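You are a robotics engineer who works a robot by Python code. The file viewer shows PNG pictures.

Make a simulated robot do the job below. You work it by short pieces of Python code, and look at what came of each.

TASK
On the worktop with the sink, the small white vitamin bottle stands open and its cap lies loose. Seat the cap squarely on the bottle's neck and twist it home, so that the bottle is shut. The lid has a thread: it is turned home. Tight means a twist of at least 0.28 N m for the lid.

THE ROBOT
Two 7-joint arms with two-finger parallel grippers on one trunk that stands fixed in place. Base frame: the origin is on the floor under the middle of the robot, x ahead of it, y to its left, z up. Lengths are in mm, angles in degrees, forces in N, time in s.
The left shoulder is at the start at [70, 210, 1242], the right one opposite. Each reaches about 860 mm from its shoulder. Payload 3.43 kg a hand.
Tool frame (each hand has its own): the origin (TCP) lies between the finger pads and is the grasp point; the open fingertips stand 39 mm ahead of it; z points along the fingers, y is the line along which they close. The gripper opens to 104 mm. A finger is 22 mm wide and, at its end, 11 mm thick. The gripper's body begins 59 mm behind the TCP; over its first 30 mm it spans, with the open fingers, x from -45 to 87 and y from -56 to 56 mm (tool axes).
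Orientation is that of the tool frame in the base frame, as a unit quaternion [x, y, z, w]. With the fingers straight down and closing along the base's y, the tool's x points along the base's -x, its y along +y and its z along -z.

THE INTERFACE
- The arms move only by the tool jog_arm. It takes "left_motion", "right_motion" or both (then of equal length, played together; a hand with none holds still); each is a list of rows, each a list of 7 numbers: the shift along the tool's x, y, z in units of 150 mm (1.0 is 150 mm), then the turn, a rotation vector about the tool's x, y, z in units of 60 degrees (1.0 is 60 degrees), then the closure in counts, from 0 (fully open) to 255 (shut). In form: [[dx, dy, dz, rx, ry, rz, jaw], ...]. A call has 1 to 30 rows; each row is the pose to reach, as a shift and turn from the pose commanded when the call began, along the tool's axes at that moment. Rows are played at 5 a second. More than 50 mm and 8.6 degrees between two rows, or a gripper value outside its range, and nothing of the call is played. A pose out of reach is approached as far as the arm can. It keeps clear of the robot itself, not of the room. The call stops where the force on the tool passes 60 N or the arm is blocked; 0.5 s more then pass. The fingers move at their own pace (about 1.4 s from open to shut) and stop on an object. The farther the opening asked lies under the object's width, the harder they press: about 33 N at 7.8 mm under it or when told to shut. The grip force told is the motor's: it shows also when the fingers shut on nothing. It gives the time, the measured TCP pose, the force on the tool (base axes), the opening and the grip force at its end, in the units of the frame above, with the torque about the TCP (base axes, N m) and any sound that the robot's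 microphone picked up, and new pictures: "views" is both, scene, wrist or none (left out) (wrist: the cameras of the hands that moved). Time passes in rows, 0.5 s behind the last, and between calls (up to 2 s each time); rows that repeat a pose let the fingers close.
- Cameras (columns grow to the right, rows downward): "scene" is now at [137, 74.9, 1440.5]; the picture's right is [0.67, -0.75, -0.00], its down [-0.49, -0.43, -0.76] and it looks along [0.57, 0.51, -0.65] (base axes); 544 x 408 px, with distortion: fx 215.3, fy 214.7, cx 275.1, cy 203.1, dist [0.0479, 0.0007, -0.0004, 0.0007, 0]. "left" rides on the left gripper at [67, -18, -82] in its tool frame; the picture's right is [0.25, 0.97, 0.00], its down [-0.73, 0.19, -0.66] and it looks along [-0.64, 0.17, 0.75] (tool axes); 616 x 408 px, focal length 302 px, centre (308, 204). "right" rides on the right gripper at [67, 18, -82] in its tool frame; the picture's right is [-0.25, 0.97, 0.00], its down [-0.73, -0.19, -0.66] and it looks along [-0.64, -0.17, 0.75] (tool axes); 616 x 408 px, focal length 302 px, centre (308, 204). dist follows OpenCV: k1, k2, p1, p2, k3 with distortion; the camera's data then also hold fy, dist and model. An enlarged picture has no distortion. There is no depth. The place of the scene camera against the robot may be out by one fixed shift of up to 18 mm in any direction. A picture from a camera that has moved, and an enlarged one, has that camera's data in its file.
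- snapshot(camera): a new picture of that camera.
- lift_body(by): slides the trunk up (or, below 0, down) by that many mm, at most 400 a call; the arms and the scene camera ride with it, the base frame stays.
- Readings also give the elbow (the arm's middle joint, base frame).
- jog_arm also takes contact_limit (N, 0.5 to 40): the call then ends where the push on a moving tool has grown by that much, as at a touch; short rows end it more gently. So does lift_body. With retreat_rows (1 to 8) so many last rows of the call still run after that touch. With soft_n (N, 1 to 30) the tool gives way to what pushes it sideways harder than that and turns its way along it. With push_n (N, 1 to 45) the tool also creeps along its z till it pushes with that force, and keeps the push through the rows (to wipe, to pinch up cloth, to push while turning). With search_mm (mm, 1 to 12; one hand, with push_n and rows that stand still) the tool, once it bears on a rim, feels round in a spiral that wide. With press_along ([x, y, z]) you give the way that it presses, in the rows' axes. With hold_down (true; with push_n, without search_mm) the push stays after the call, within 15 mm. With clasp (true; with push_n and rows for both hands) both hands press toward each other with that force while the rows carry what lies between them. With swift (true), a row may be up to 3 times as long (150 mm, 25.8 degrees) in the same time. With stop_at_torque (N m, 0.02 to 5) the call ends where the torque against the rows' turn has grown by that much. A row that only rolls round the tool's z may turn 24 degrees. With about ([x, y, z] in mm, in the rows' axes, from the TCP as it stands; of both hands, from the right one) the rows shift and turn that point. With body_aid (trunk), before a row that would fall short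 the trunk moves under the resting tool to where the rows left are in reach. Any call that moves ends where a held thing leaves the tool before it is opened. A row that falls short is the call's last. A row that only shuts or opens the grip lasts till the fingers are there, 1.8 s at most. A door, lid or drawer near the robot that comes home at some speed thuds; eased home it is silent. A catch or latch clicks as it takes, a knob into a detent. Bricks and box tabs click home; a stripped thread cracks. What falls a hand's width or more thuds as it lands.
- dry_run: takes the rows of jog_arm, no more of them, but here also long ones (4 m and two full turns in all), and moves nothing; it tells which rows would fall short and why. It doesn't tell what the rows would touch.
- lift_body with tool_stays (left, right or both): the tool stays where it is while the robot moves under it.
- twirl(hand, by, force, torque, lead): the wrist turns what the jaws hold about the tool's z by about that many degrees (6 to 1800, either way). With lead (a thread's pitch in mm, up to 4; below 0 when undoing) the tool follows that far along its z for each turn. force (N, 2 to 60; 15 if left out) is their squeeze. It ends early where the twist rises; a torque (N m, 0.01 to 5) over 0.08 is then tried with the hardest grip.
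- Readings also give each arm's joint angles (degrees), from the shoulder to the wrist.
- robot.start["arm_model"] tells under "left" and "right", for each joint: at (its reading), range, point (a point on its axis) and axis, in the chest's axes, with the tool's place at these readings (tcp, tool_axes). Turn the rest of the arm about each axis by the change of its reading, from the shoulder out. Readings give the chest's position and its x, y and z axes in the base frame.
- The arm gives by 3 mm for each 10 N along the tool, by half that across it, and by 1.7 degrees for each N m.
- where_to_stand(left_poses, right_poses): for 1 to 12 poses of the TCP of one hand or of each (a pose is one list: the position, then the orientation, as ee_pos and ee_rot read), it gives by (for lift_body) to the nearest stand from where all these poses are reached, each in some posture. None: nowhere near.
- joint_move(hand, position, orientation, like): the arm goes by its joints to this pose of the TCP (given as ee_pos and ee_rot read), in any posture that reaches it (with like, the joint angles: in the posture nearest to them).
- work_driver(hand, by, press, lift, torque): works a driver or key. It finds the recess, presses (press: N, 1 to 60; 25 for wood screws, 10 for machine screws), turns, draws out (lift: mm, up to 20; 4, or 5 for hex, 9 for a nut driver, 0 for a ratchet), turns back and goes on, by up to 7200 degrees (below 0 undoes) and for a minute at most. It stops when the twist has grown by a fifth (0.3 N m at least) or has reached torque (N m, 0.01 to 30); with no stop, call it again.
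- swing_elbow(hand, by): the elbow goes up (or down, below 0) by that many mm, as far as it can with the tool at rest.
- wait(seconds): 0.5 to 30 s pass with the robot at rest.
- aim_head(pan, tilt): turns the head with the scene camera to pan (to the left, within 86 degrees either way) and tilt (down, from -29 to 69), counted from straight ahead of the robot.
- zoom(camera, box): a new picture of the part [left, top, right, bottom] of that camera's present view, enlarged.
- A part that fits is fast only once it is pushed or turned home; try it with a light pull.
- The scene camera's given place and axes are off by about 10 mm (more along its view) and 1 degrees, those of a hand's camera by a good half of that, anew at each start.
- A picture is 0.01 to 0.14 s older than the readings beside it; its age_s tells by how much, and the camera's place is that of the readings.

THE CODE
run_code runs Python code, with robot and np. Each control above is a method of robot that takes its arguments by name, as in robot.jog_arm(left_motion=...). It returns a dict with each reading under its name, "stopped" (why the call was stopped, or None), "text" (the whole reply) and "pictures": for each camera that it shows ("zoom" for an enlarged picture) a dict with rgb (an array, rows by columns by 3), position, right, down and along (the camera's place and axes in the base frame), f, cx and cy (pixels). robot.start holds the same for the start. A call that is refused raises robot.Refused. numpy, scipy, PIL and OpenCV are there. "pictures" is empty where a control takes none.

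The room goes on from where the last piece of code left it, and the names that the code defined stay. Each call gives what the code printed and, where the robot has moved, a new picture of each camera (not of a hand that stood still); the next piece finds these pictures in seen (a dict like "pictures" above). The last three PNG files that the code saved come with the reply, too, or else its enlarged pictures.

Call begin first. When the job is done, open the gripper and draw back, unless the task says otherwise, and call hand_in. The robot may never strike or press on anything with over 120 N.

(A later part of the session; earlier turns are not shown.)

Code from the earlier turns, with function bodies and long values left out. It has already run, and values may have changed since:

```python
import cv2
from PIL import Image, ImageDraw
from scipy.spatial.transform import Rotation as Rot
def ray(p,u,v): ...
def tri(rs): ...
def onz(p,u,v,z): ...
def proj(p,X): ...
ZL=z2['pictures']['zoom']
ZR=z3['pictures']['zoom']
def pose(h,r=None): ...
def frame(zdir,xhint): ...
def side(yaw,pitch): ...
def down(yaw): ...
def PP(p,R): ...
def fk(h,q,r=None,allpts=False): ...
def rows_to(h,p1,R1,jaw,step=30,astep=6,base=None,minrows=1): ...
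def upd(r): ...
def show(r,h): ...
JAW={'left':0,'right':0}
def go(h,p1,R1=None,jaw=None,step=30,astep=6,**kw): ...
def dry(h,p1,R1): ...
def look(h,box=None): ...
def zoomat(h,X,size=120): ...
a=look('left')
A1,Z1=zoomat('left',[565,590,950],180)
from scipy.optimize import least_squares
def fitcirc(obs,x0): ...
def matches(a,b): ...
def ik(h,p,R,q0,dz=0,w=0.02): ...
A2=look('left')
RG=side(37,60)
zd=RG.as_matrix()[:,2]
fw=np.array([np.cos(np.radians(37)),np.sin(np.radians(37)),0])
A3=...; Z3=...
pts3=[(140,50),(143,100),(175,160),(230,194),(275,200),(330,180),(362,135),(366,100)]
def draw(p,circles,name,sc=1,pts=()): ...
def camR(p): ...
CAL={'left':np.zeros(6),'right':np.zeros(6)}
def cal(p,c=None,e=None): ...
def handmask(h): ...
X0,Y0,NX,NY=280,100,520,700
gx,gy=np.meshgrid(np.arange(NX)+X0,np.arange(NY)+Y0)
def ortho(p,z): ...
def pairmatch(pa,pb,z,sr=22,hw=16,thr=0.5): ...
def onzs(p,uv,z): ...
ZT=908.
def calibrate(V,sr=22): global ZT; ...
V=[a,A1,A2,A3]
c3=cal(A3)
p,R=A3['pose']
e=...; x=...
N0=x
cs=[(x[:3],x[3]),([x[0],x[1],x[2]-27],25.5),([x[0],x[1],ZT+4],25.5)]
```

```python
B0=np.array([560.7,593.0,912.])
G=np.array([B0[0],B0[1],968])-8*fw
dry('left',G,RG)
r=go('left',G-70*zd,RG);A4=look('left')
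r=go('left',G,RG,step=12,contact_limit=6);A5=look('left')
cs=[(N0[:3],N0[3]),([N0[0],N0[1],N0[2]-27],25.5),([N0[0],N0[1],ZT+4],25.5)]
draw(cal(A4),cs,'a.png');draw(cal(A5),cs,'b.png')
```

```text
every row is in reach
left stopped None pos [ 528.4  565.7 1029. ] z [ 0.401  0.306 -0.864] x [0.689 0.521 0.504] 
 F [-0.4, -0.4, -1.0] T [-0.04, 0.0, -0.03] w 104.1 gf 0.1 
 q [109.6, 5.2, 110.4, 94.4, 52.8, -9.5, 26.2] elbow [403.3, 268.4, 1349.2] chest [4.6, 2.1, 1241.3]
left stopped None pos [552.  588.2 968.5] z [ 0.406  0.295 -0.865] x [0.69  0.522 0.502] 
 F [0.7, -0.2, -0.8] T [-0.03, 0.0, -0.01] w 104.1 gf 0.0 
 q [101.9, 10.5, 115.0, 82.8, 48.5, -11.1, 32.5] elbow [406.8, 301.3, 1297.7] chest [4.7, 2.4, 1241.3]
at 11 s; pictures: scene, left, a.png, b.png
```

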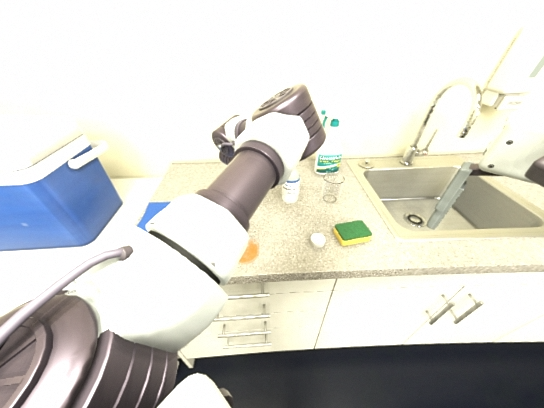

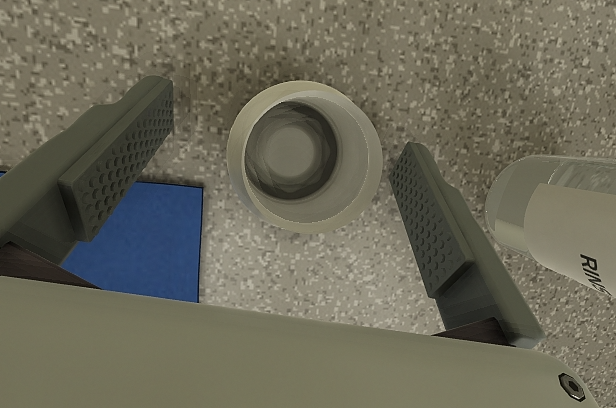

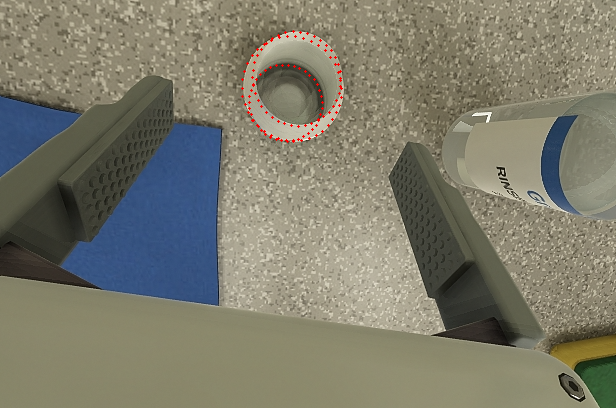

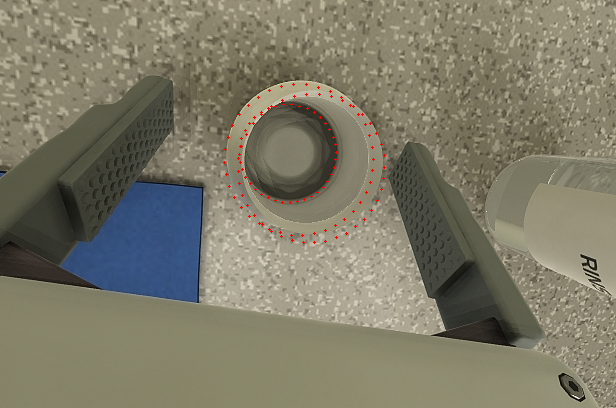

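```python
def cnt(w): return float(np.clip(round(255*(1-w/104.)),0,255))
def grip(h,w,n=3):
    JAW[h]=cnt(w)
    r=upd(robot.jog_arm(**{h+'_motion':[[0,0,0,0,0,0,JAW[h]]]*n}));show(r,h);return r
r=grip('left',62);r=grip('left',46)
Gp,GR=pose('left')
W=np.array([468,362,912.])
def carry(dyaw,Wxy,up=0):
    Rz=Rot.from_euler('z',dyaw,degrees=True)
    return np.r_[Wxy[:2],912+up]+Rz.apply(Gp-B0),Rz*GR
for dy in (0,-10,-20):
    dry('left',*carry(dy,W))
A6=look('left')
```

```text
left stopped None pos [552.4 588.3 969. ] z [ 0.404  0.296 -0.866] x [0.69  0.523 0.501] 
 F [-0.3, 0.4, 0.0] T [0.01, 0.0, -0.02] w 61.7 gf 0.2 
 q [101.9, 10.6, 114.9, 82.5, 48.6, -10.8, 32.6] elbow [409.0, 300.8, 1298.9] chest [4.6, 2.2, 1241.3]
left stopped None pos [553.8 588.8 968.7] z [ 0.401  0.293 -0.868] x [0.691 0.525 0.497] 
 F [1.2, -0.2, 0.4] T [-0.01, 0.03, -0.01] w 51.1 gf 19.4 
 q [101.9, 10.7, 114.9, 82.2, 48.6, -10.5, 32.7] elbow [410.2, 303.8, 1299.5] chest [4.8, 2.3, 1241.2]
every row is in reach
every row is in reach
every row is in reach
at 13 s; pictures: scene, left
```

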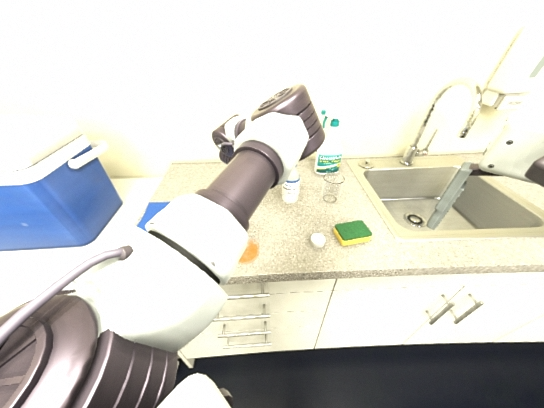

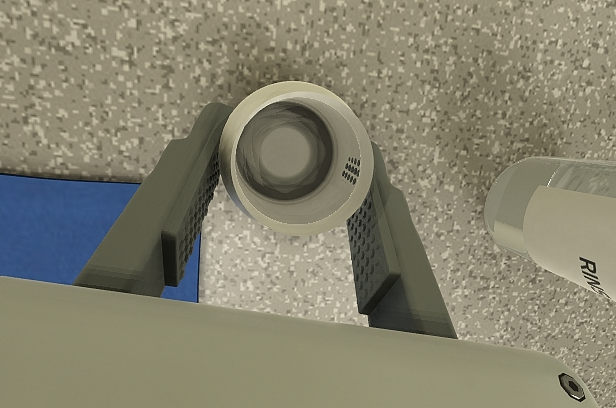

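```python
def rel(h,d,n=None,jaw=None,rot=(0,0,0),hold=0,**kw):
    p,R=pose(h);jaw=JAW[h] if jaw is None else jaw
    dt=R.inv().apply(np.array(d,float));rv=R.inv().apply(np.array(rot,float))
    n=n or max(1,int(np.ceil(max(np.linalg.norm(dt)/20,np.linalg.norm(rv)/6))))
    rows=[list(map(float,dt*k/n/150))+list(map(float,rv*k/n/60))+[jaw] for k in range(1,n+1)]
    rows+=[rows[-1]]*hold
    r=upd(robot.jog_arm(**{h+'_motion':rows},**kw));JAW[h]=jaw;show(r,h);return r
r=rel('left',[0,0,45],n=4)
A7=look('left')
r=go('left',*carry(0,W,40),step=22)
A8=look('left')
```

```text
left stopped None pos [ 552.   589.4 1014.7] z [ 0.401  0.293 -0.868] x [0.691 0.525 0.497] 
 F [1.0, 0.1, -1.5] T [0.01, 0.02, 0.0] w 51.1 gf 19.2 
 q [107.1, 9.9, 112.4, 83.9, 51.1, -6.6, 30.8] elbow [401.2, 298.6, 1334.1] chest [5.7, 1.9, 1243.1]
left stopped None pos [ 460.2  357.1 1007.7] z [ 0.401  0.293 -0.868] x [0.691 0.525 0.497] 
 F [0.3, -1.0, -0.4] T [0.0, -0.03, 0.03] w 51.1 gf 18.5 
 q [122.3, -19.3, 134.4, 132.4, 33.9, -24.0, 27.3] elbow [370.7, 111.7, 1408.2] chest [5.2, 1.1, 1240.5]
at 18 s; pictures: scene, left
```

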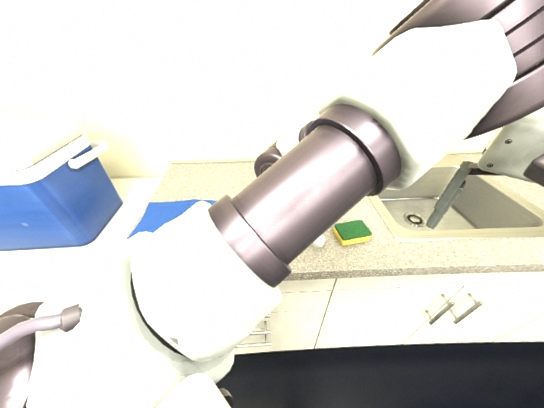

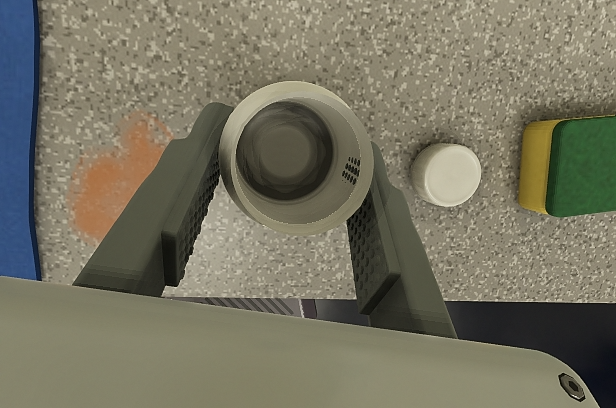

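```python
dry('right',[420,-130,1200],pose('right')[1])
r=go('right',[420,-130,1200])
r=rel('left',[0,0,-32],n=3)
r=rel('left',[0,0,-12],n=8,contact_limit=2.5)
print(r['text'])
```

```text
right hand would fall short: row 1, 2, 3, 4 (row 1: joint 5, 7 at its end (1 is at the shoulder); short by 25.0 mm and 0.0 degrees; the last pose is in reach with the trunk moved by -50.0 mm; with body_aid the robot looks for a place from which the rows are in reach)
right stopped None pos [ 445.1   -9.5 1240.6] z [ 0.  0. -1.] x [-1.  0.  0.] 
 F [0.0, -0.5, 0.0] T [-0.04, -0.01, -0.02] w 104.1 gf 0.0 
 q [135.6, 6.6, -100.7, 92.0, -83.9, 44.8, 173.4] elbow [324.6, -220.2, 1493.8] chest [4.9, 1.1, 1240.5]
left stopped None pos [462.6 357.2 972.9] z [ 0.403  0.295 -0.866] x [0.692 0.522 0.499] 
 F [-0.1, 0.7, 0.0] T [0.05, 0.0, -0.02] w 50.2 gf 15.8 
 q [116.5, -18.7, 135.9, 130.2, 32.1, -28.3, 30.6] elbow [388.7, 113.4, 1373.8] chest [4.7, 0.5, 1241.1]
left stopped stopped in row 5 (left hand): the force on the tool changed by as much as was asked; the commanded pose now lies on the row's line, as far along as the tool got pos [461.1 356.7 970.5] z [ 0.401  0.295 -0.867] x [0.691 0.524 0.498] 
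 F [-0.1, 0.7, 0.1] T [0.03, 0.05, 0.0] w 50.2 gf 16.0 
 q [116.1, -18.8, 136.0, 130.2, 32.2, -28.7, 30.8] elbow [386.8, 115.7, 1373.8] chest [4.6, 0.5, 1241.0]
time_s: 21.0
left_ee_pos: [461.1, 356.7, 970.5]
left_ee_rot: [0.916, 0.307, 0.245, -0.079]
left_wrist_force: [-0.1, 0.7, 0.1]
left_torque: [0.03, 0.05, 0.0]
left_width: 50.2
left_gripper_force: 16.0
left_joint angles: [116.1, -18.8, 136.0, 130.2, 32.2, -28.7, 30.8]
left_elbow: [386.8, 115.7, 1373.8]
right_ee_pos: [445.3, -9.8, 1240.9]
right_ee_rot: [0.0, 1.0, 0.0, 0.0]
right_wrist_force: [-0.5, 0.4, -1.1]
right_torque: [0.0, -0.02, -0.01]
right_width: 104.1
right_gripper_force: 0.1
right_joint angles: [135.5, 6.6, -100.8, 91.9, -83.9, 44.9, 173.4]
right_elbow: [325.9, -222.1, 1491.9]
left joints allow a turn about the tool's z of: [70.0, -140.0]
trunk travel left (down, up): [-737.0, 203.0]
chest position: [4.6, 0.5, 1241.0]
chest axes: [[1.0, 0.0, -0.004], [0.0, 1.0, -0.0007], [0.004, 0.0007, 1.0]]
head pan, tilt: [41.7, 40.4]
stopped in row 5 (left hand): the force on the tool changed by as much as was asked; the commanded pose now lies on the row's line, as far along as the tool got
at 21 s; pictures: scene, right, left
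```

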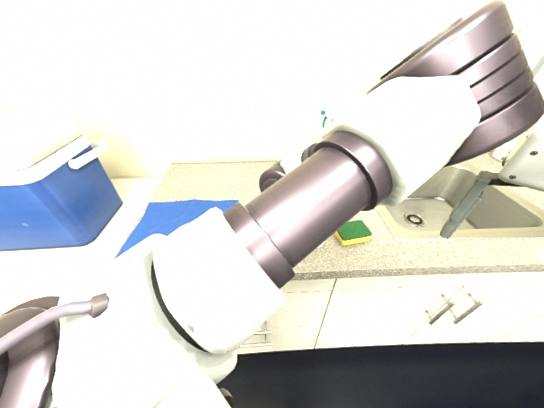

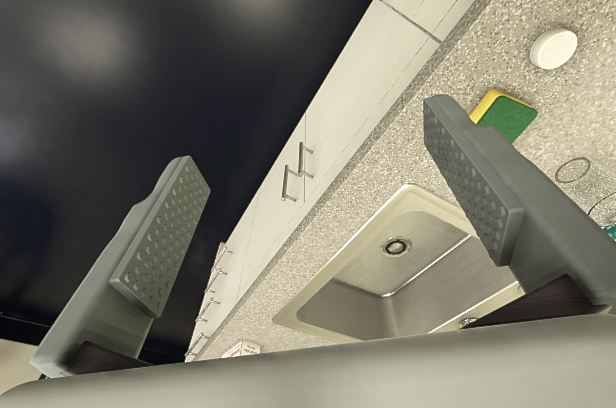

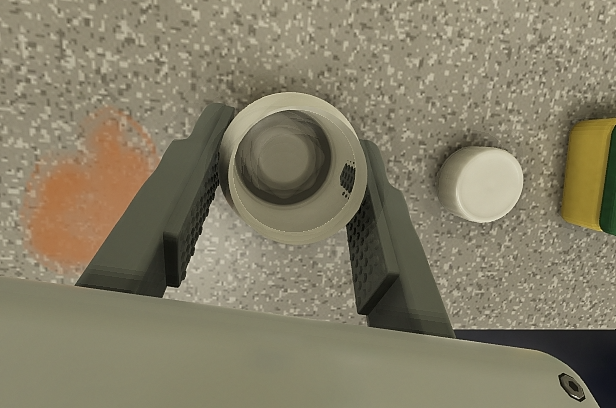

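```python
r=upd(robot.wait(seconds=1));show(r,'left')
r=rel('left',[0,0,-1.5],n=2,hold=3)
A9=look('left')
```

```text
left stopped None pos [461.2 356.4 970.5] z [ 0.402  0.296 -0.866] x [0.69  0.524 0.499] 
 F [0.2, -0.4, -1.2] T [0.03, 0.01, -0.01] w 50.2 gf 16.1 
 q [116.1, -18.9, 136.0, 130.2, 32.2, -28.7, 30.8] elbow [386.8, 115.7, 1373.8] chest [4.5, 0.4, 1241.1]
left stopped None pos [461.2 356.4 970.5] z [ 0.4    0.297 -0.867] x [0.691 0.523 0.498] 
 F [-0.3, 0.7, 2.9] T [0.06, 0.08, 0.01] w 50.2 gf 16.0 
 q [116.0, -19.0, 135.9, 130.1, 32.1, -28.7, 31.0] elbow [389.7, 113.9, 1371.3] chest [4.2, 0.2, 1241.1]
at 23 s; pictures: scene
```

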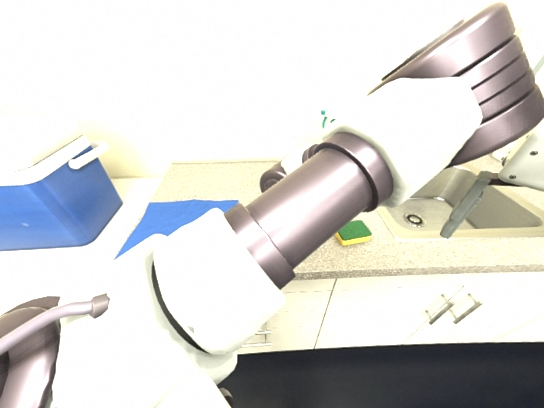

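```python
Wp,WR=pose('left')
r=grip('left',56);r=grip('left',90)
A10=look('left')
r=rel('left',[0,0,0],n=1,jaw=0)
r=rel('left',[-10,-8,75],n=5)
A11,Z11=zoomat('left',[468,362,980],200)
Image.fromarray(A10['rgb']).save('a.png');Image.fromarray(Z11['rgb']).save('b.png')
```

```text
left stopped None pos [461.9 356.6 969. ] z [ 0.399  0.295 -0.868] x [0.692 0.524 0.496] 
 F [0.0, 0.3, 0.5] T [0.0, -0.02, -0.01] w 56.1 gf 0.1 
 q [115.7, -18.9, 136.0, 130.0, 32.0, -28.8, 31.1] elbow [387.8, 114.2, 1371.6] chest [4.5, 0.3, 1241.1]
left stopped None pos [461.7 357.  969.2] z [ 0.401  0.295 -0.867] x [0.691 0.524 0.498] 
 F [-0.4, 0.3, -0.3] T [-0.02, 0.01, -0.02] w 89.9 gf 0.0 
 q [115.7, -18.9, 135.9, 130.1, 32.0, -29.1, 31.1] elbow [387.8, 114.2, 1371.6] chest [4.5, 0.3, 1241.1]
left stopped None pos [462.1 356.8 969.2] z [ 0.4    0.297 -0.867] x [0.691 0.523 0.498] 
 F [-0.4, -0.1, 0.0] T [-0.01, 0.0, -0.02] w 104.1 gf 0.1 
 q [115.7, -19.0, 135.9, 130.0, 32.0, -28.9, 31.2] elbow [387.8, 114.2, 1371.6] chest [4.5, 0.3, 1241.1]
left stopped None pos [ 450.7  347.9 1045.2] z [ 0.4    0.297 -0.867] x [0.691 0.523 0.498] 
 F [0.4, -0.5, 0.1] T [-0.01, 0.0, 0.0] w 104.1 gf 0.1 
 q [132.6, -18.3, 139.6, 135.8, 28.0, -19.3, 25.3] elbow [335.9, 118.3, 1458.9] chest [4.2, 0.4, 1240.7]
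at 28 s; pictures: scene, left, a.png, b.png
```

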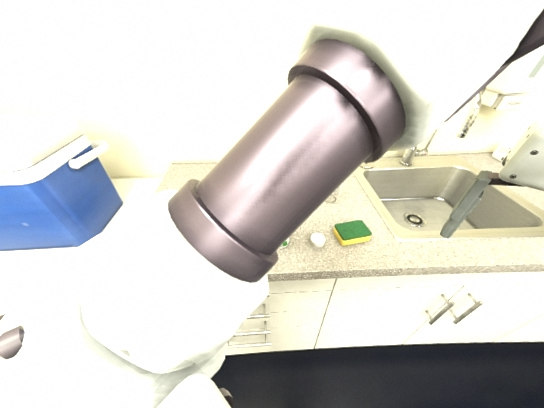

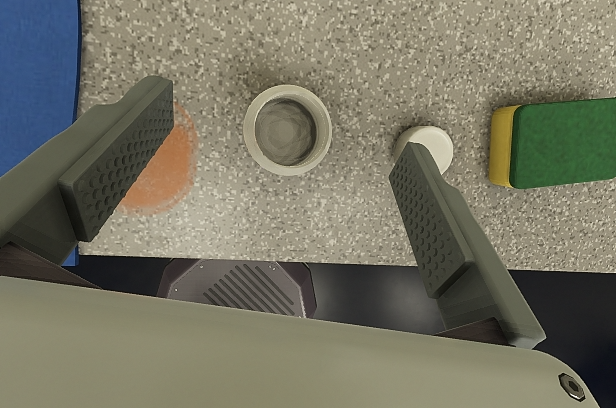

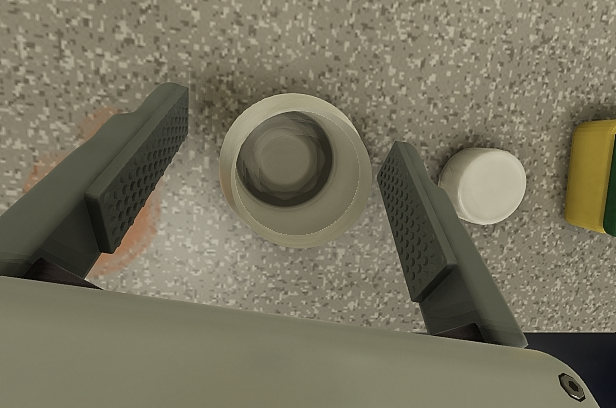

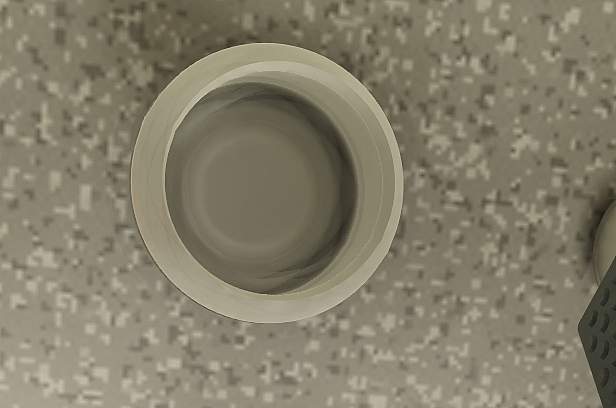

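```python
print('cap',tri([ray(cal(A8),452,176),ray(cal(A10),492,188),ray(cal(A2),526,185)]))
RD=down(225)
d=dry('left',[505,345,1075],RD)
if 'every row' in d['text']:
    r=go('left',[505,345,1075],RD,step=20,astep=5)
    A12,Z12=zoomat('left',[546,275,925],120)
    _,Z12b=zoomat('left',[468,362,990],160)
```

```text
cap (array([545.547, 273.303, 925.368]), [0.2677486734251307, 0.5132998917707163, 0.46333541589240307])
every row is in reach
left stopped None pos [ 506.2  346.7 1070.6] z [ 0.003  0.003 -1.   ] x [0.705 0.709 0.004] 
 F [-0.1, 0.6, 0.5] T [0.0, -0.01, 0.02] w 104.1 gf 0.0 
 q [129.3, -8.7, 132.5, 101.7, 47.9, 31.0, 45.1] elbow [357.5, 178.3, 1451.1] chest [5.6, 1.6, 1241.2]
at 30 s; pictures: scene, left, 094_zoom.png, 096_zoom.png
```

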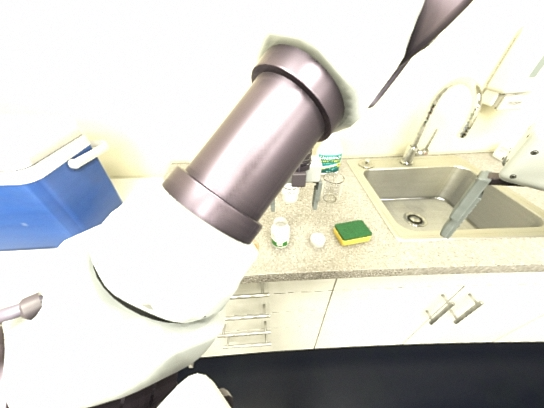

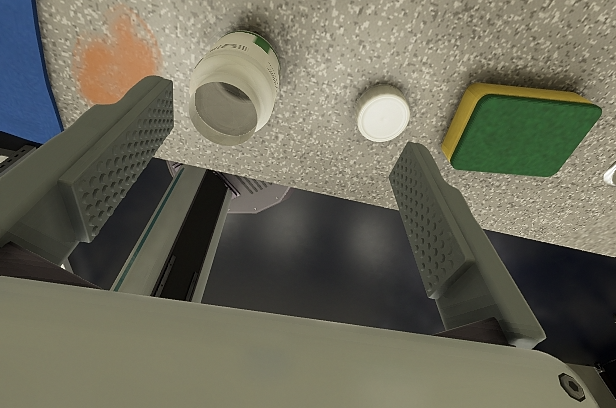

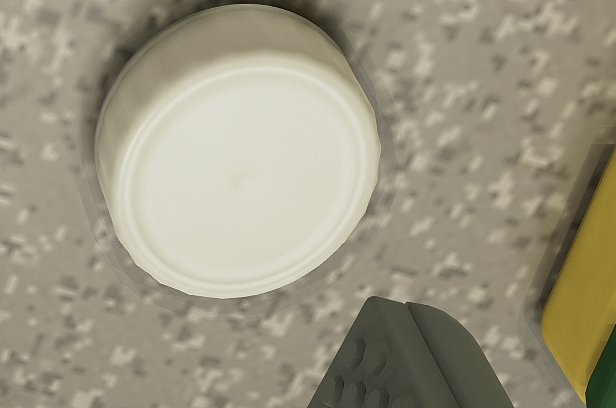

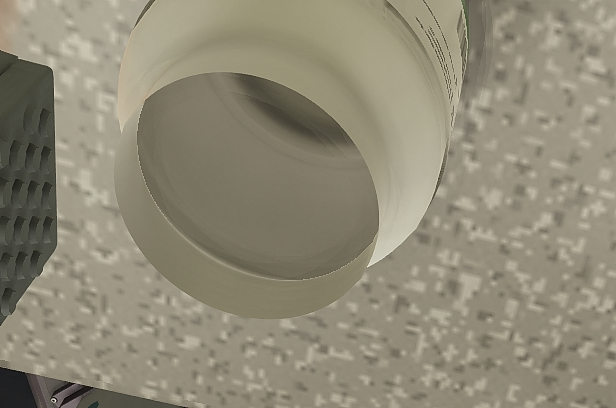

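```python
V=[a,A1,A2,A3,A4,A5,A11,A12]
s_=calibrate(V,6)
print('cap',tri([ray(cal(A8),452,176),ray(cal(A10),492,188),ray(cal(A2),526,185),ray(cal(Z12),243,182)]))
print(fitcirc([(cal(Z12b),[(114,180),(143,102),(220,72),(300,95),(378,215),(350,285),(270,319),(170,280)]),(cal(Z11),[(164,178),(275,60),(396,178),(275,295)])],[468,362,1000,19]))
c=tri([ray(cal(A8),452,176),ray(cal(A10),492,188),ray(cal(A2),526,185),ray(cal(Z12),243,182)])[0]
draw(cal(Z12),[(c,20),([c[0],c[1],ZT],21)],'a.png',2)
```

```text
{(0, 1): 51, (0, 2): 54, (0, 3): 54, (0, 4): 59, (0, 5): 20, (0, 6): 54, (0, 7): 21, (1, 2): 19, (1, 3): 72, (1, 4): 55, (1, 5): 23, (1, 6): 7, (1, 7): 5, (2, 3): 28, (2, 4): 5, (2, 6): 40, (2, 7): 18, (3, 4): 69, (3, 5): 16, (3, 6): 19, (3, 7): 6, (4, 5): 20, (4, 6): 5, (6, 7): 31}
{'left': array([ 7.537,  4.629, -2.963, -0.227,  0.201, -0.402]), 'right': array([-0., -0.,  0.,  0., -0., -0.])} 910.9727630563187 sd [0.394 0.688 1.133 0.07  0.086 0.132 6.    6.    6.    1.    1.    1.
 1.364] med res 0.05528784411106358
[[-0.298 -0.355  0.44   0.023 -0.068 -0.139]
 [ 0.288 -0.247  0.382 -0.103  0.041  0.004]
 [ 0.575  0.499 -0.066  0.008 -0.011  0.074]
 [ 0.082  0.109  0.074  0.092  0.031  0.088]
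 [-0.385 -0.531  0.783  0.016  0.048 -0.06 ]
 [ 0.112  0.1   -0.359  0.035  0.004 -0.031]
 [-0.972  0.146 -0.488 -0.007 -0.018  0.009]
 [ 0.247  0.222 -0.926 -0.081 -0.026  0.026]]
cap (array([544.799, 275.439, 927.512]), [0.6209970310632186, 1.0287835772058134, 1.025238719150002, 1.1646953627939638])
(array([ 468.06 ,  361.007, 1000.05 ,   18.602]), np.float64(0.7918332025245967))
at 30 s; pictures: a.png
```

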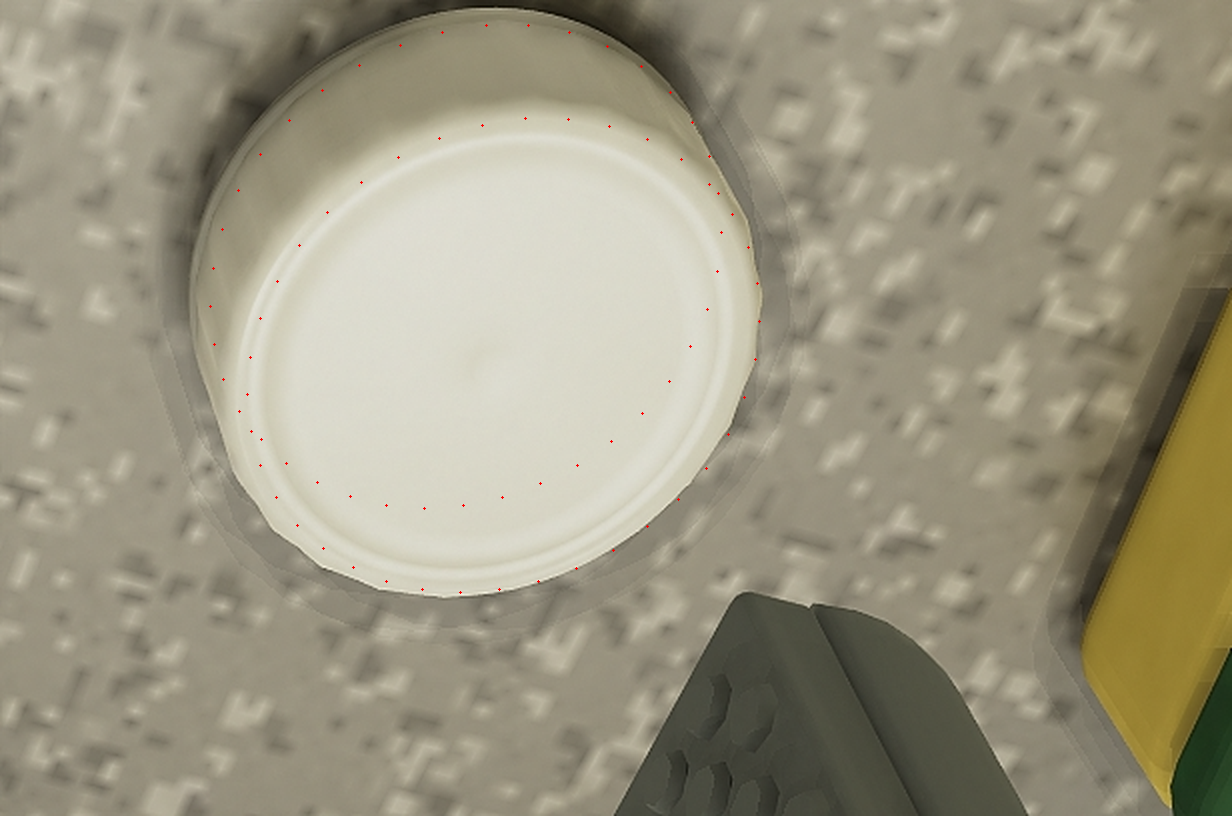

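```python
C0=np.array([545.3,275.2,927.5])
dry('left',[C0[0],C0[1],1050],RD);dry('left',[C0[0],C0[1],952],RD)
r=go('left',[C0[0],C0[1],1045],RD,jaw=cnt(64),step=20)
r=go('left',[C0[0],C0[1],985],RD,step=15)
A13,Z13=zoomat('left',C0,200)
p,R=pose('left')
draw(cal(Z13),[(C0,20),([C0[0],C0[1],ZT],21.3)],'a.png',2)
```

```text
every row is in reach
every row is in reach
left stopped None pos [ 545.   273.3 1046.5] z [ 0.006  0.002 -1.   ] x [0.708 0.706 0.006] 
 F [-0.3, -0.7, 1.2] T [-0.03, -0.02, -0.02] w 63.8 gf 0.1 
 q [124.7, -15.2, 137.2, 95.7, 50.1, 29.4, 57.6] elbow [369.1, 139.5, 1421.3] chest [5.2, 0.2, 1244.0]
left stopped None pos [545.3 276.9 985.3] z [-0.005 -0.009 -1.   ] x [ 0.709  0.705 -0.01 ] 
 F [0.6, 0.1, 0.0] T [0.01, 0.02, 0.0] w 63.8 gf 0.1 
 q [117.3, -14.2, 138.1, 94.4, 47.9, 23.3, 57.2] elbow [389.3, 142.7, 1383.6] chest [5.7, 0.5, 1244.0]
at 33 s; pictures: scene, left, a.png
```

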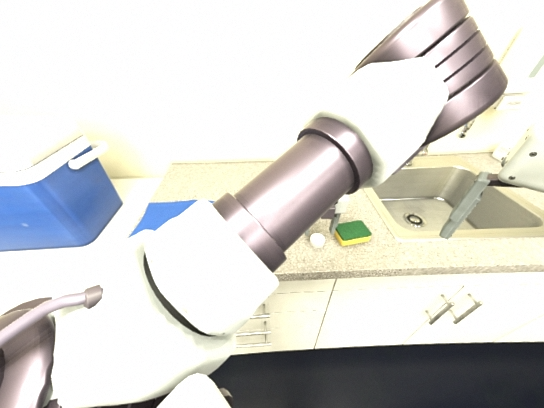

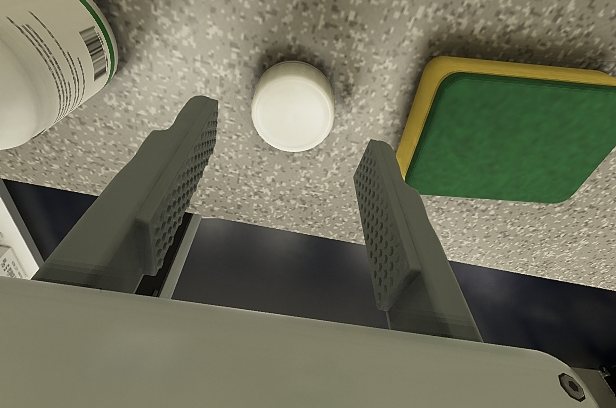

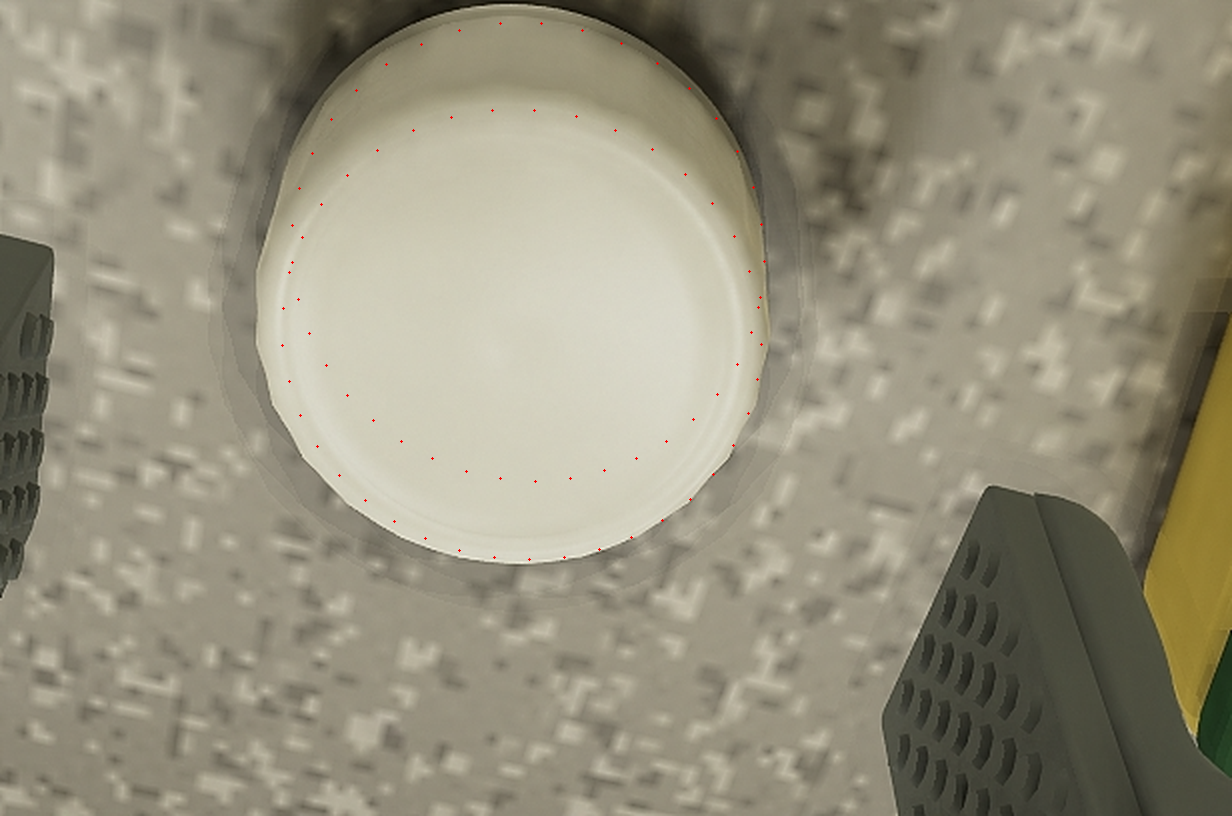

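```python
C0=np.array([545.3,276.3,927.5])
r=go('left',[C0[0],C0[1],960],RD,step=10)
r=rel('left',[0,0,-14],n=14,contact_limit=2.5)
A14,Z14=zoomat('left',C0,240)
draw(cal(Z14),[(C0,21),([C0[0],C0[1],ZT],21.8)],'a.png',2)
```

```text
left stopped None pos [543.9 275.8 961.1] z [-0.001  0.002 -1.   ] x [0.708 0.706 0.001] 
 F [0.8, 0.2, 0.1] T [0.02, 0.01, -0.04] w 63.8 gf 0.0 
 q [114.4, -14.4, 138.5, 94.1, 46.6, 20.5, 57.2] elbow [398.0, 139.7, 1366.3] chest [5.5, 0.3, 1244.0]
left stopped None pos [546.6 275.4 947.7] z [-0.001  0.002 -1.   ] x [0.708 0.706 0.001] 
 F [-0.2, -0.3, 0.0] T [0.0, -0.01, -0.02] w 63.8 gf 0.1 
 q [111.9, -15.0, 136.9, 93.0, 48.1, 18.9, 58.5] elbow [404.0, 136.6, 1352.3] chest [5.3, 0.3, 1243.9]
at 37 s; pictures: scene, left, a.png
```

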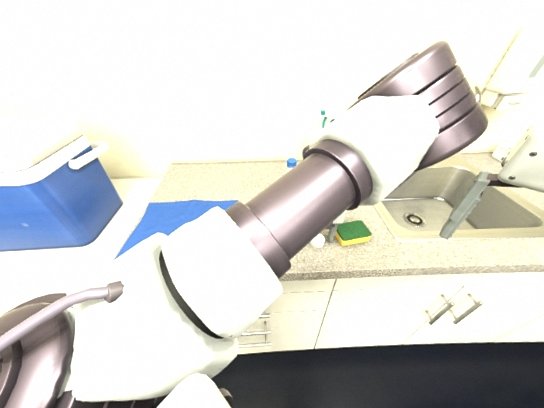

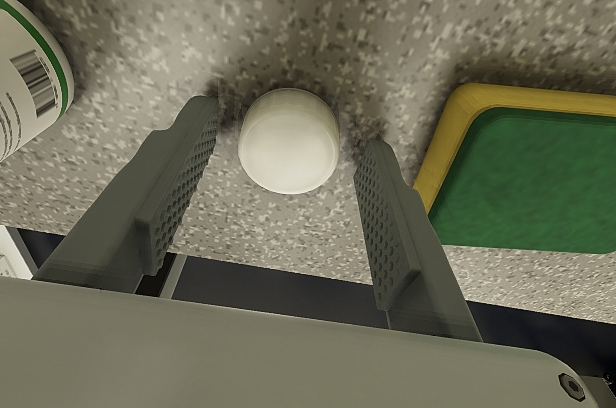

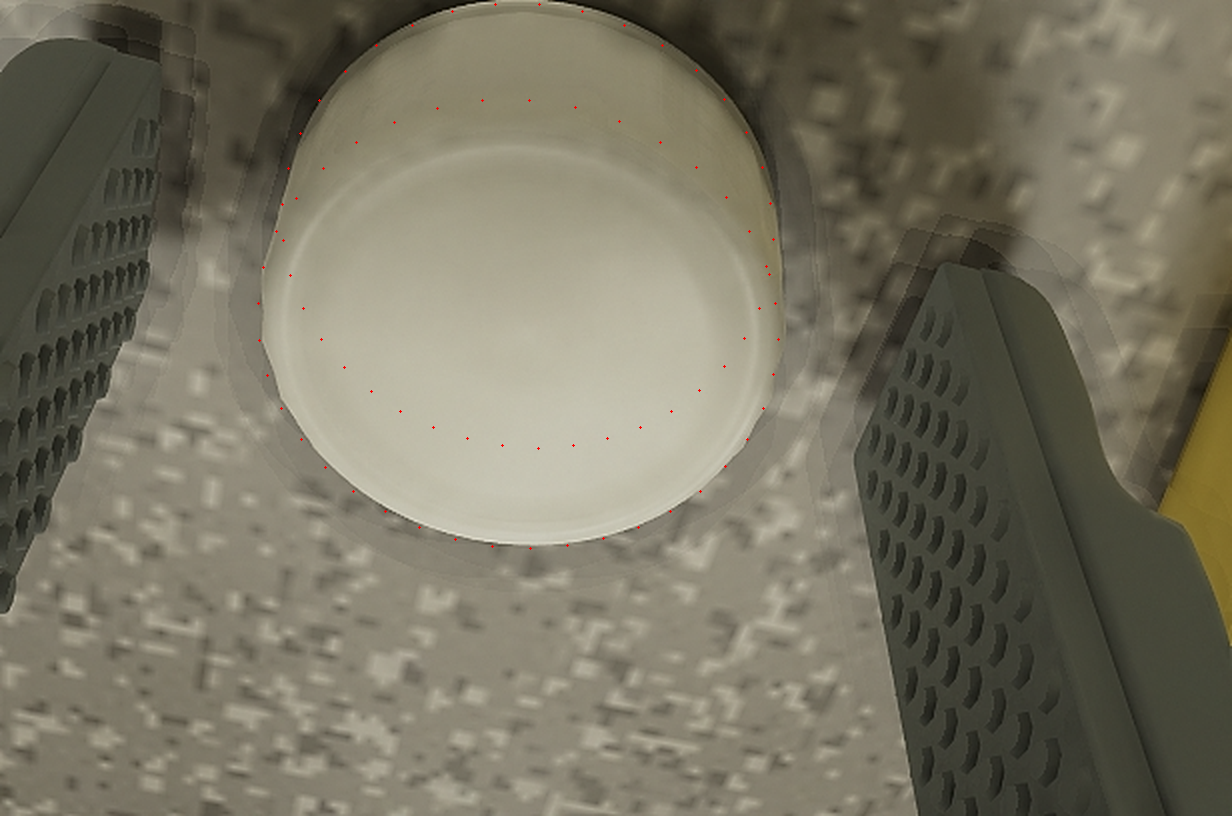

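```python
r=rel('left',[0,0,-6],n=12,contact_limit=2.5)
r=upd(robot.wait(seconds=0.5));show(r,'left')
A15=look('left')
p,R=pose('left');print(R.inv().apply(A15['position']-p))
```

```text
left stopped stopped in row 12 (left hand): the force on the tool changed by as much as was asked; the commanded pose now lies on the row's line, as far along as the tool got pos [545.1 276.  940.9] z [-0.001  0.002 -1.   ] x [0.708 0.706 0.001] 
 F [0.4, -0.4, 0.1] T [-0.03, 0.01, 0.0] w 63.8 gf 0.0 
 q [111.2, -14.9, 137.0, 92.8, 47.9, 18.3, 58.4] elbow [402.8, 136.6, 1348.0] chest [5.4, 0.2, 1243.9]
left stopped None pos [545.5 275.7 940.9] z [-0.001  0.002 -1.   ] x [0.708 0.706 0.001] 
 F [-0.4, -0.2, 0.2] T [0.0, -0.01, -0.01] w 63.8 gf 0.0 
 q [111.2, -14.9, 137.0, 92.7, 47.9, 18.3, 58.5] elbow [402.8, 136.6, 1348.0] chest [5.4, 0.3, 1243.9]
[ 67.991 -19.409 -83.412]
at 41 s; pictures: scene, left
```

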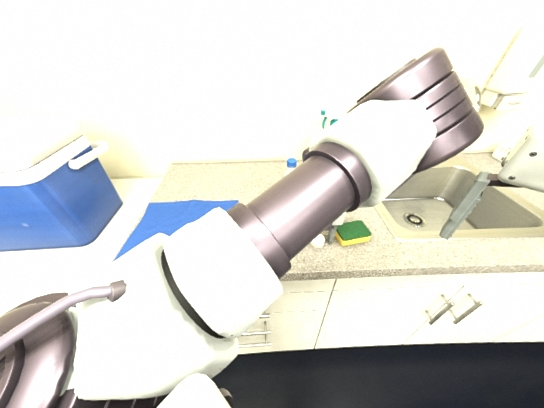

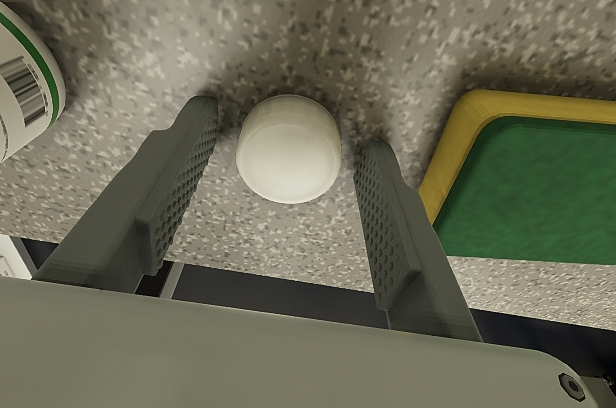

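```python
def toolcam(p):
    q=cal(p);pp,R=p['pose'];o=dict(q);Ri=R.inv()
    o['position']=Ri.apply(q['position']-pp)
    for k in('right','down','along'):o[k]=Ri.apply(q[k])
    return o
def ony(p,u,v,y):
    o,d=ray(p,u,v);return o+d*(y-o[1])/d[1]
t=toolcam(A15);print(t['position'])
for n,pt,y in (('R tip near',(372,139),32),('R tip far',(354,177),32),('R pad base near',(408,274),32),('R base far',(377,308),32)):
    print(n,ony(t,*pt,y))
t3=toolcam(A3)
for n,pt,y in (('R tip near',(409,142),52),('R tip far',(389,176),52),('R pad base near',(465,262),52),('R base far',(429,297),52),('L tip near',(172,81),-52),('L tip far',(173,127),-52)):
    print(n,ony(t3,*pt,y))
Z15=look('left',[180,70,420,229])
```

```text
[ 68.381 -11.745 -88.715]
R tip near [12.377 32.    28.056]
R tip far [-9.32  32.    28.954]
R pad base near [  9.413  32.    -39.898]
R base far [-10.89   32.    -38.721]
R tip near [13.553 52.    33.967]
R tip far [-6.968 52.    35.056]
R pad base near [ 12.437  52.    -33.139]
R base far [ -7.504  52.    -32.669]
L tip near [ 12.778 -52.     35.766]
L tip far [ -7.962 -52.     35.62 ]
at 41 s; pictures: 114_zoom.png
```

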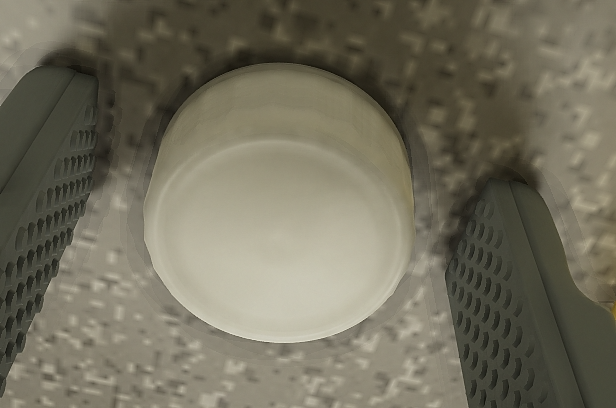

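```python
def both(t,pl,pr,w):
    o,dl=ray(t,*pl);_,dr=ray(t,*pr)
    x,e=tri([(o+[0,w/2,0],dl),(o-[0,w/2,0],dr)]);return x,np.round(e,2)
print(104,both(t3,(172,81),(409,142),104.1),both(t3,(72,184),(465,262),104.1))
print(90,both(toolcam(A10),(188,87),(397,142),89.9),both(toolcam(A10),(99,198),(447,268),89.9))
print(64,both(toolcam(Z15),(97,75),(499,180),63.8),both(t,(149,223),(408,274),63.8))
print(51,both(toolcam(A6),(176,236),(389,276),51.1))
ims=[cv2.resize(p['rgb'][60:330,40:500],None,fx=2,fy=2,interpolation=cv2.INTER_CUBIC) for p in (A10,A15,A6)]
Image.fromarray(np.vstack(ims)).save('a.png')
```

```text
104 (array([13.195,  0.373, 34.8  ]), array([0.02, 0.02])) (array([ 12.666,   0.046, -32.743]), array([0.44, 0.44]))
90 (array([12.734,  1.024, 31.666]), array([0.35, 0.35])) (array([ 11.429,   0.809, -35.409]), array([0.72, 0.72]))
64 (array([15.181, -0.783, 22.696]), array([0.43, 0.43])) (array([ 12.549,  -1.808, -41.424]), array([0.82, 0.82]))
51 (array([ 12.388,  -1.545, -42.841]), array([0.43, 0.43]))
at 41 s; pictures: a.png
```

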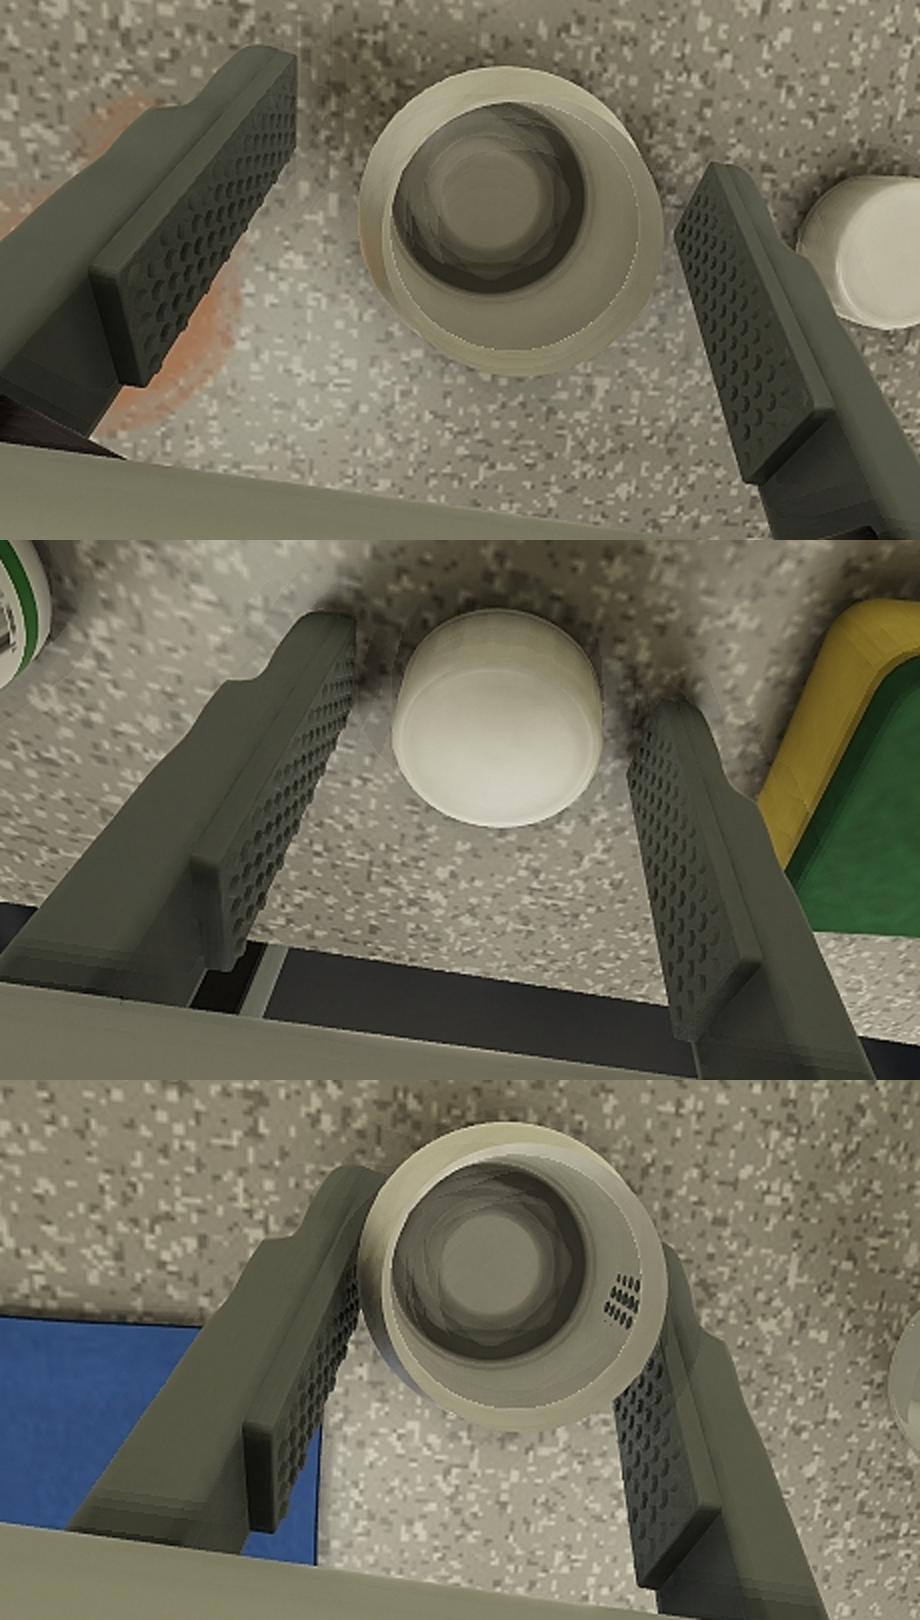

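```python
r=rel('left',[0,0,0.5],n=1)
r=grip('left',50);r=grip('left',37)
Cp,CR=pose('left')
A16=look('left');Z16=look('left',[180,70,420,229])
r=rel('left',[0,0,20],n=3)
Z17=look('left',[180,70,420,229])
r=rel('left',[0,0,110],n=5)
```

```text
left stopped None pos [545.5 275.7 940.9] z [-0.001  0.002 -1.   ] x [0.708 0.706 0.001] 
 F [-0.5, 1.4, 0.5] T [-0.01, -0.01, 0.02] w 63.8 gf 0.1 
 q [111.2, -14.9, 137.0, 92.7, 47.9, 18.3, 58.5] elbow [402.8, 136.6, 1348.0] chest [5.4, 0.3, 1243.9]
left stopped None pos [544.9 275.4 941.4] z [ 0.  0. -1.] x [0.704 0.711 0.   ] 
 F [-0.2, 0.0, 0.1] T [-0.01, 0.01, 0.0] w 50.1 gf 0.1 
 q [111.2, -14.8, 137.1, 92.6, 47.8, 18.5, 59.0] elbow [401.3, 138.5, 1347.5] chest [5.4, 0.3, 1243.9]
left stopped None pos [545.8 275.9 942.6] z [ 0.004  0.006 -1.   ] x [0.704 0.711 0.007] 
 F [-0.3, -0.4, 0.3] T [0.03, 0.02, 0.01] w 43.8 gf 19.8 
 q [111.3, -15.2, 137.0, 93.1, 47.6, 18.0, 59.0] elbow [402.3, 134.6, 1351.4] chest [5.3, 0.3, 1243.9]
left stopped None pos [545.5 276.  963.9] z [ 0.004  0.006 -1.   ] x [0.704 0.711 0.007] 
 F [0.6, 0.2, -0.8] T [-0.03, 0.02, -0.02] w 43.8 gf 19.8 
 q [113.7, -15.7, 136.3, 94.0, 48.9, 19.8, 58.9] elbow [395.7, 134.5, 1363.0] chest [5.3, 0.3, 1243.9]
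left stopped None pos [ 543.7  276.  1074.9] z [ 0.005  0.004 -1.   ] x [0.702 0.712 0.006] 
 F [0.0, 0.4, 0.3] T [0.0, 0.03, 0.02] w 43.8 gf 19.8 
 q [126.0, -16.7, 132.9, 94.9, 55.7, 31.3, 60.5] elbow [363.6, 131.5, 1426.8] chest [4.9, 0.2, 1243.9]
at 46 s; pictures: scene, left, 119_zoom.png, 121_zoom.png
```

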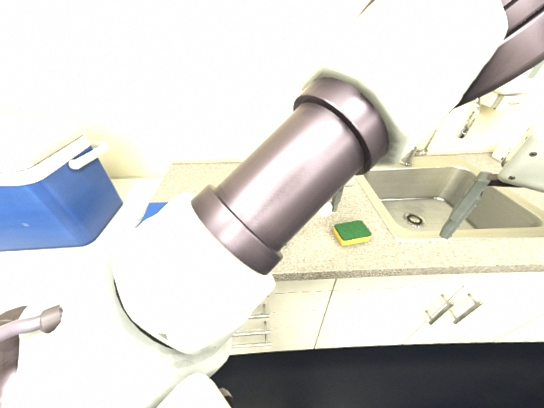

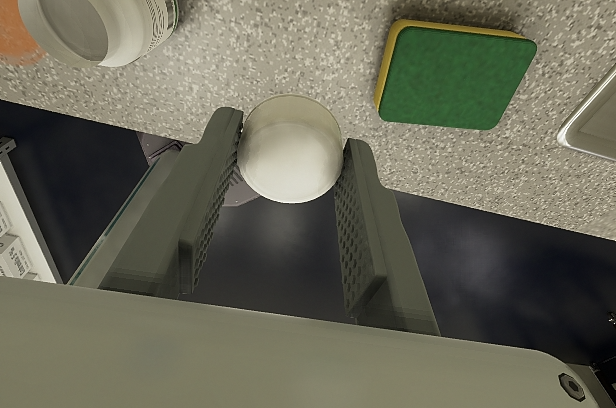

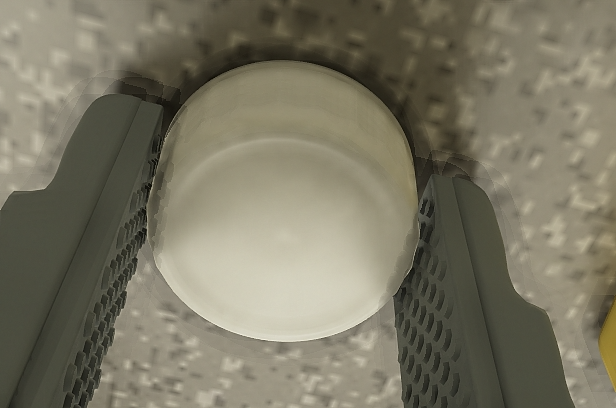

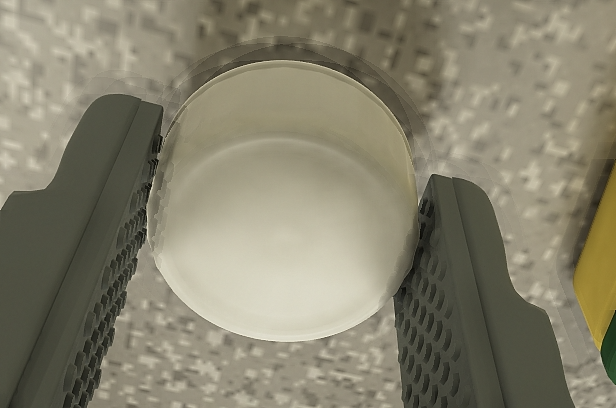

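```python
d=dry('left',[500,440,1130],RD)
if 'every row' in d['text']: r=go('left',[500,440,1130],RD,step=25)
W=np.array([468.1,361.0,910.5])
RS=side(60,15);zs=RS.as_matrix()[:,2];fs=np.array([.5,np.sqrt(3)/2,0])
for p_ in ([450,130,1120],[420,200,1060],[410,262,1000],[410,262,970],[462,351,952]):
    for q0 in ([70,-15,-114,78,17,-36,-102],[100,-5,-120,110,0,-50,-80]):
        q,e,pts=ik('right',p_,RS,q0);print(p_,q.round(),round(e,1),pts[3].round(),pts[5].round())
```

```text
every row is in reach
left stopped None pos [ 502.7  439.1 1129.1] z [-0.005  0.002 -1.   ] x [ 0.713  0.702 -0.002] 
 F [0.4, -0.6, -0.7] T [0.03, 0.02, 0.03] w 43.8 gf 19.5 
 q [129.2, 1.2, 120.2, 88.6, 59.6, 39.9, 44.3] elbow [356.4, 238.8, 1458.5] chest [5.5, 1.6, 1244.2]
[450, 130, 1120] [  96.   22. -113.  129.    7.  -45.  -87.] 0.0 [ 411. -315. 1267.] [ 354.  -37. 1172.]
[450, 130, 1120] [ 100.   20. -118.  129.   12.  -45.  -87.] 0.0 [ 411. -307. 1287.] [ 354.  -37. 1172.]
[420, 200, 1060] [  81.   10. -112.  122.   17.  -53. -103.] 0.0 [ 420. -241. 1179.] [ 324.   33. 1112.]
[420, 200, 1060] [  89.    6. -122.  121.   25.  -53.  -98.] 0.0 [ 427. -220. 1222.] [ 324.   33. 1112.]
[410, 262, 1000] [  73.   -1. -117.  108.   26.  -50. -110.] 0.0 [ 406. -174. 1128.] [ 314.   95. 1052.]
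[410, 262, 1000] [  85.   -8. -130.  107.   33.  -53.  -96.] 0.0 [ 417. -137. 1194.] [ 314.   95. 1052.]
[410, 262, 970] [  70.   -2. -120.  104.   30.  -47. -113.] 0.0 [ 398. -171. 1108.] [ 314.   95. 1022.]
[410, 262, 970] [  81.   -9. -133.  104.   38.  -51. -100.] 0.0 [ 411. -134. 1168.] [ 314.   95. 1022.]
[462, 351, 952] [  68.  -14. -115.   77.   17.  -35. -101.] 0.0 [ 379.  -96. 1104.] [ 366.  184. 1004.]
[462, 351, 952] [  79.  -20. -130.   77.   20.  -39.  -82.] 0.0 [ 387.  -67. 1161.] [ 366.  184. 1004.]
at 48 s; pictures: scene, left
```

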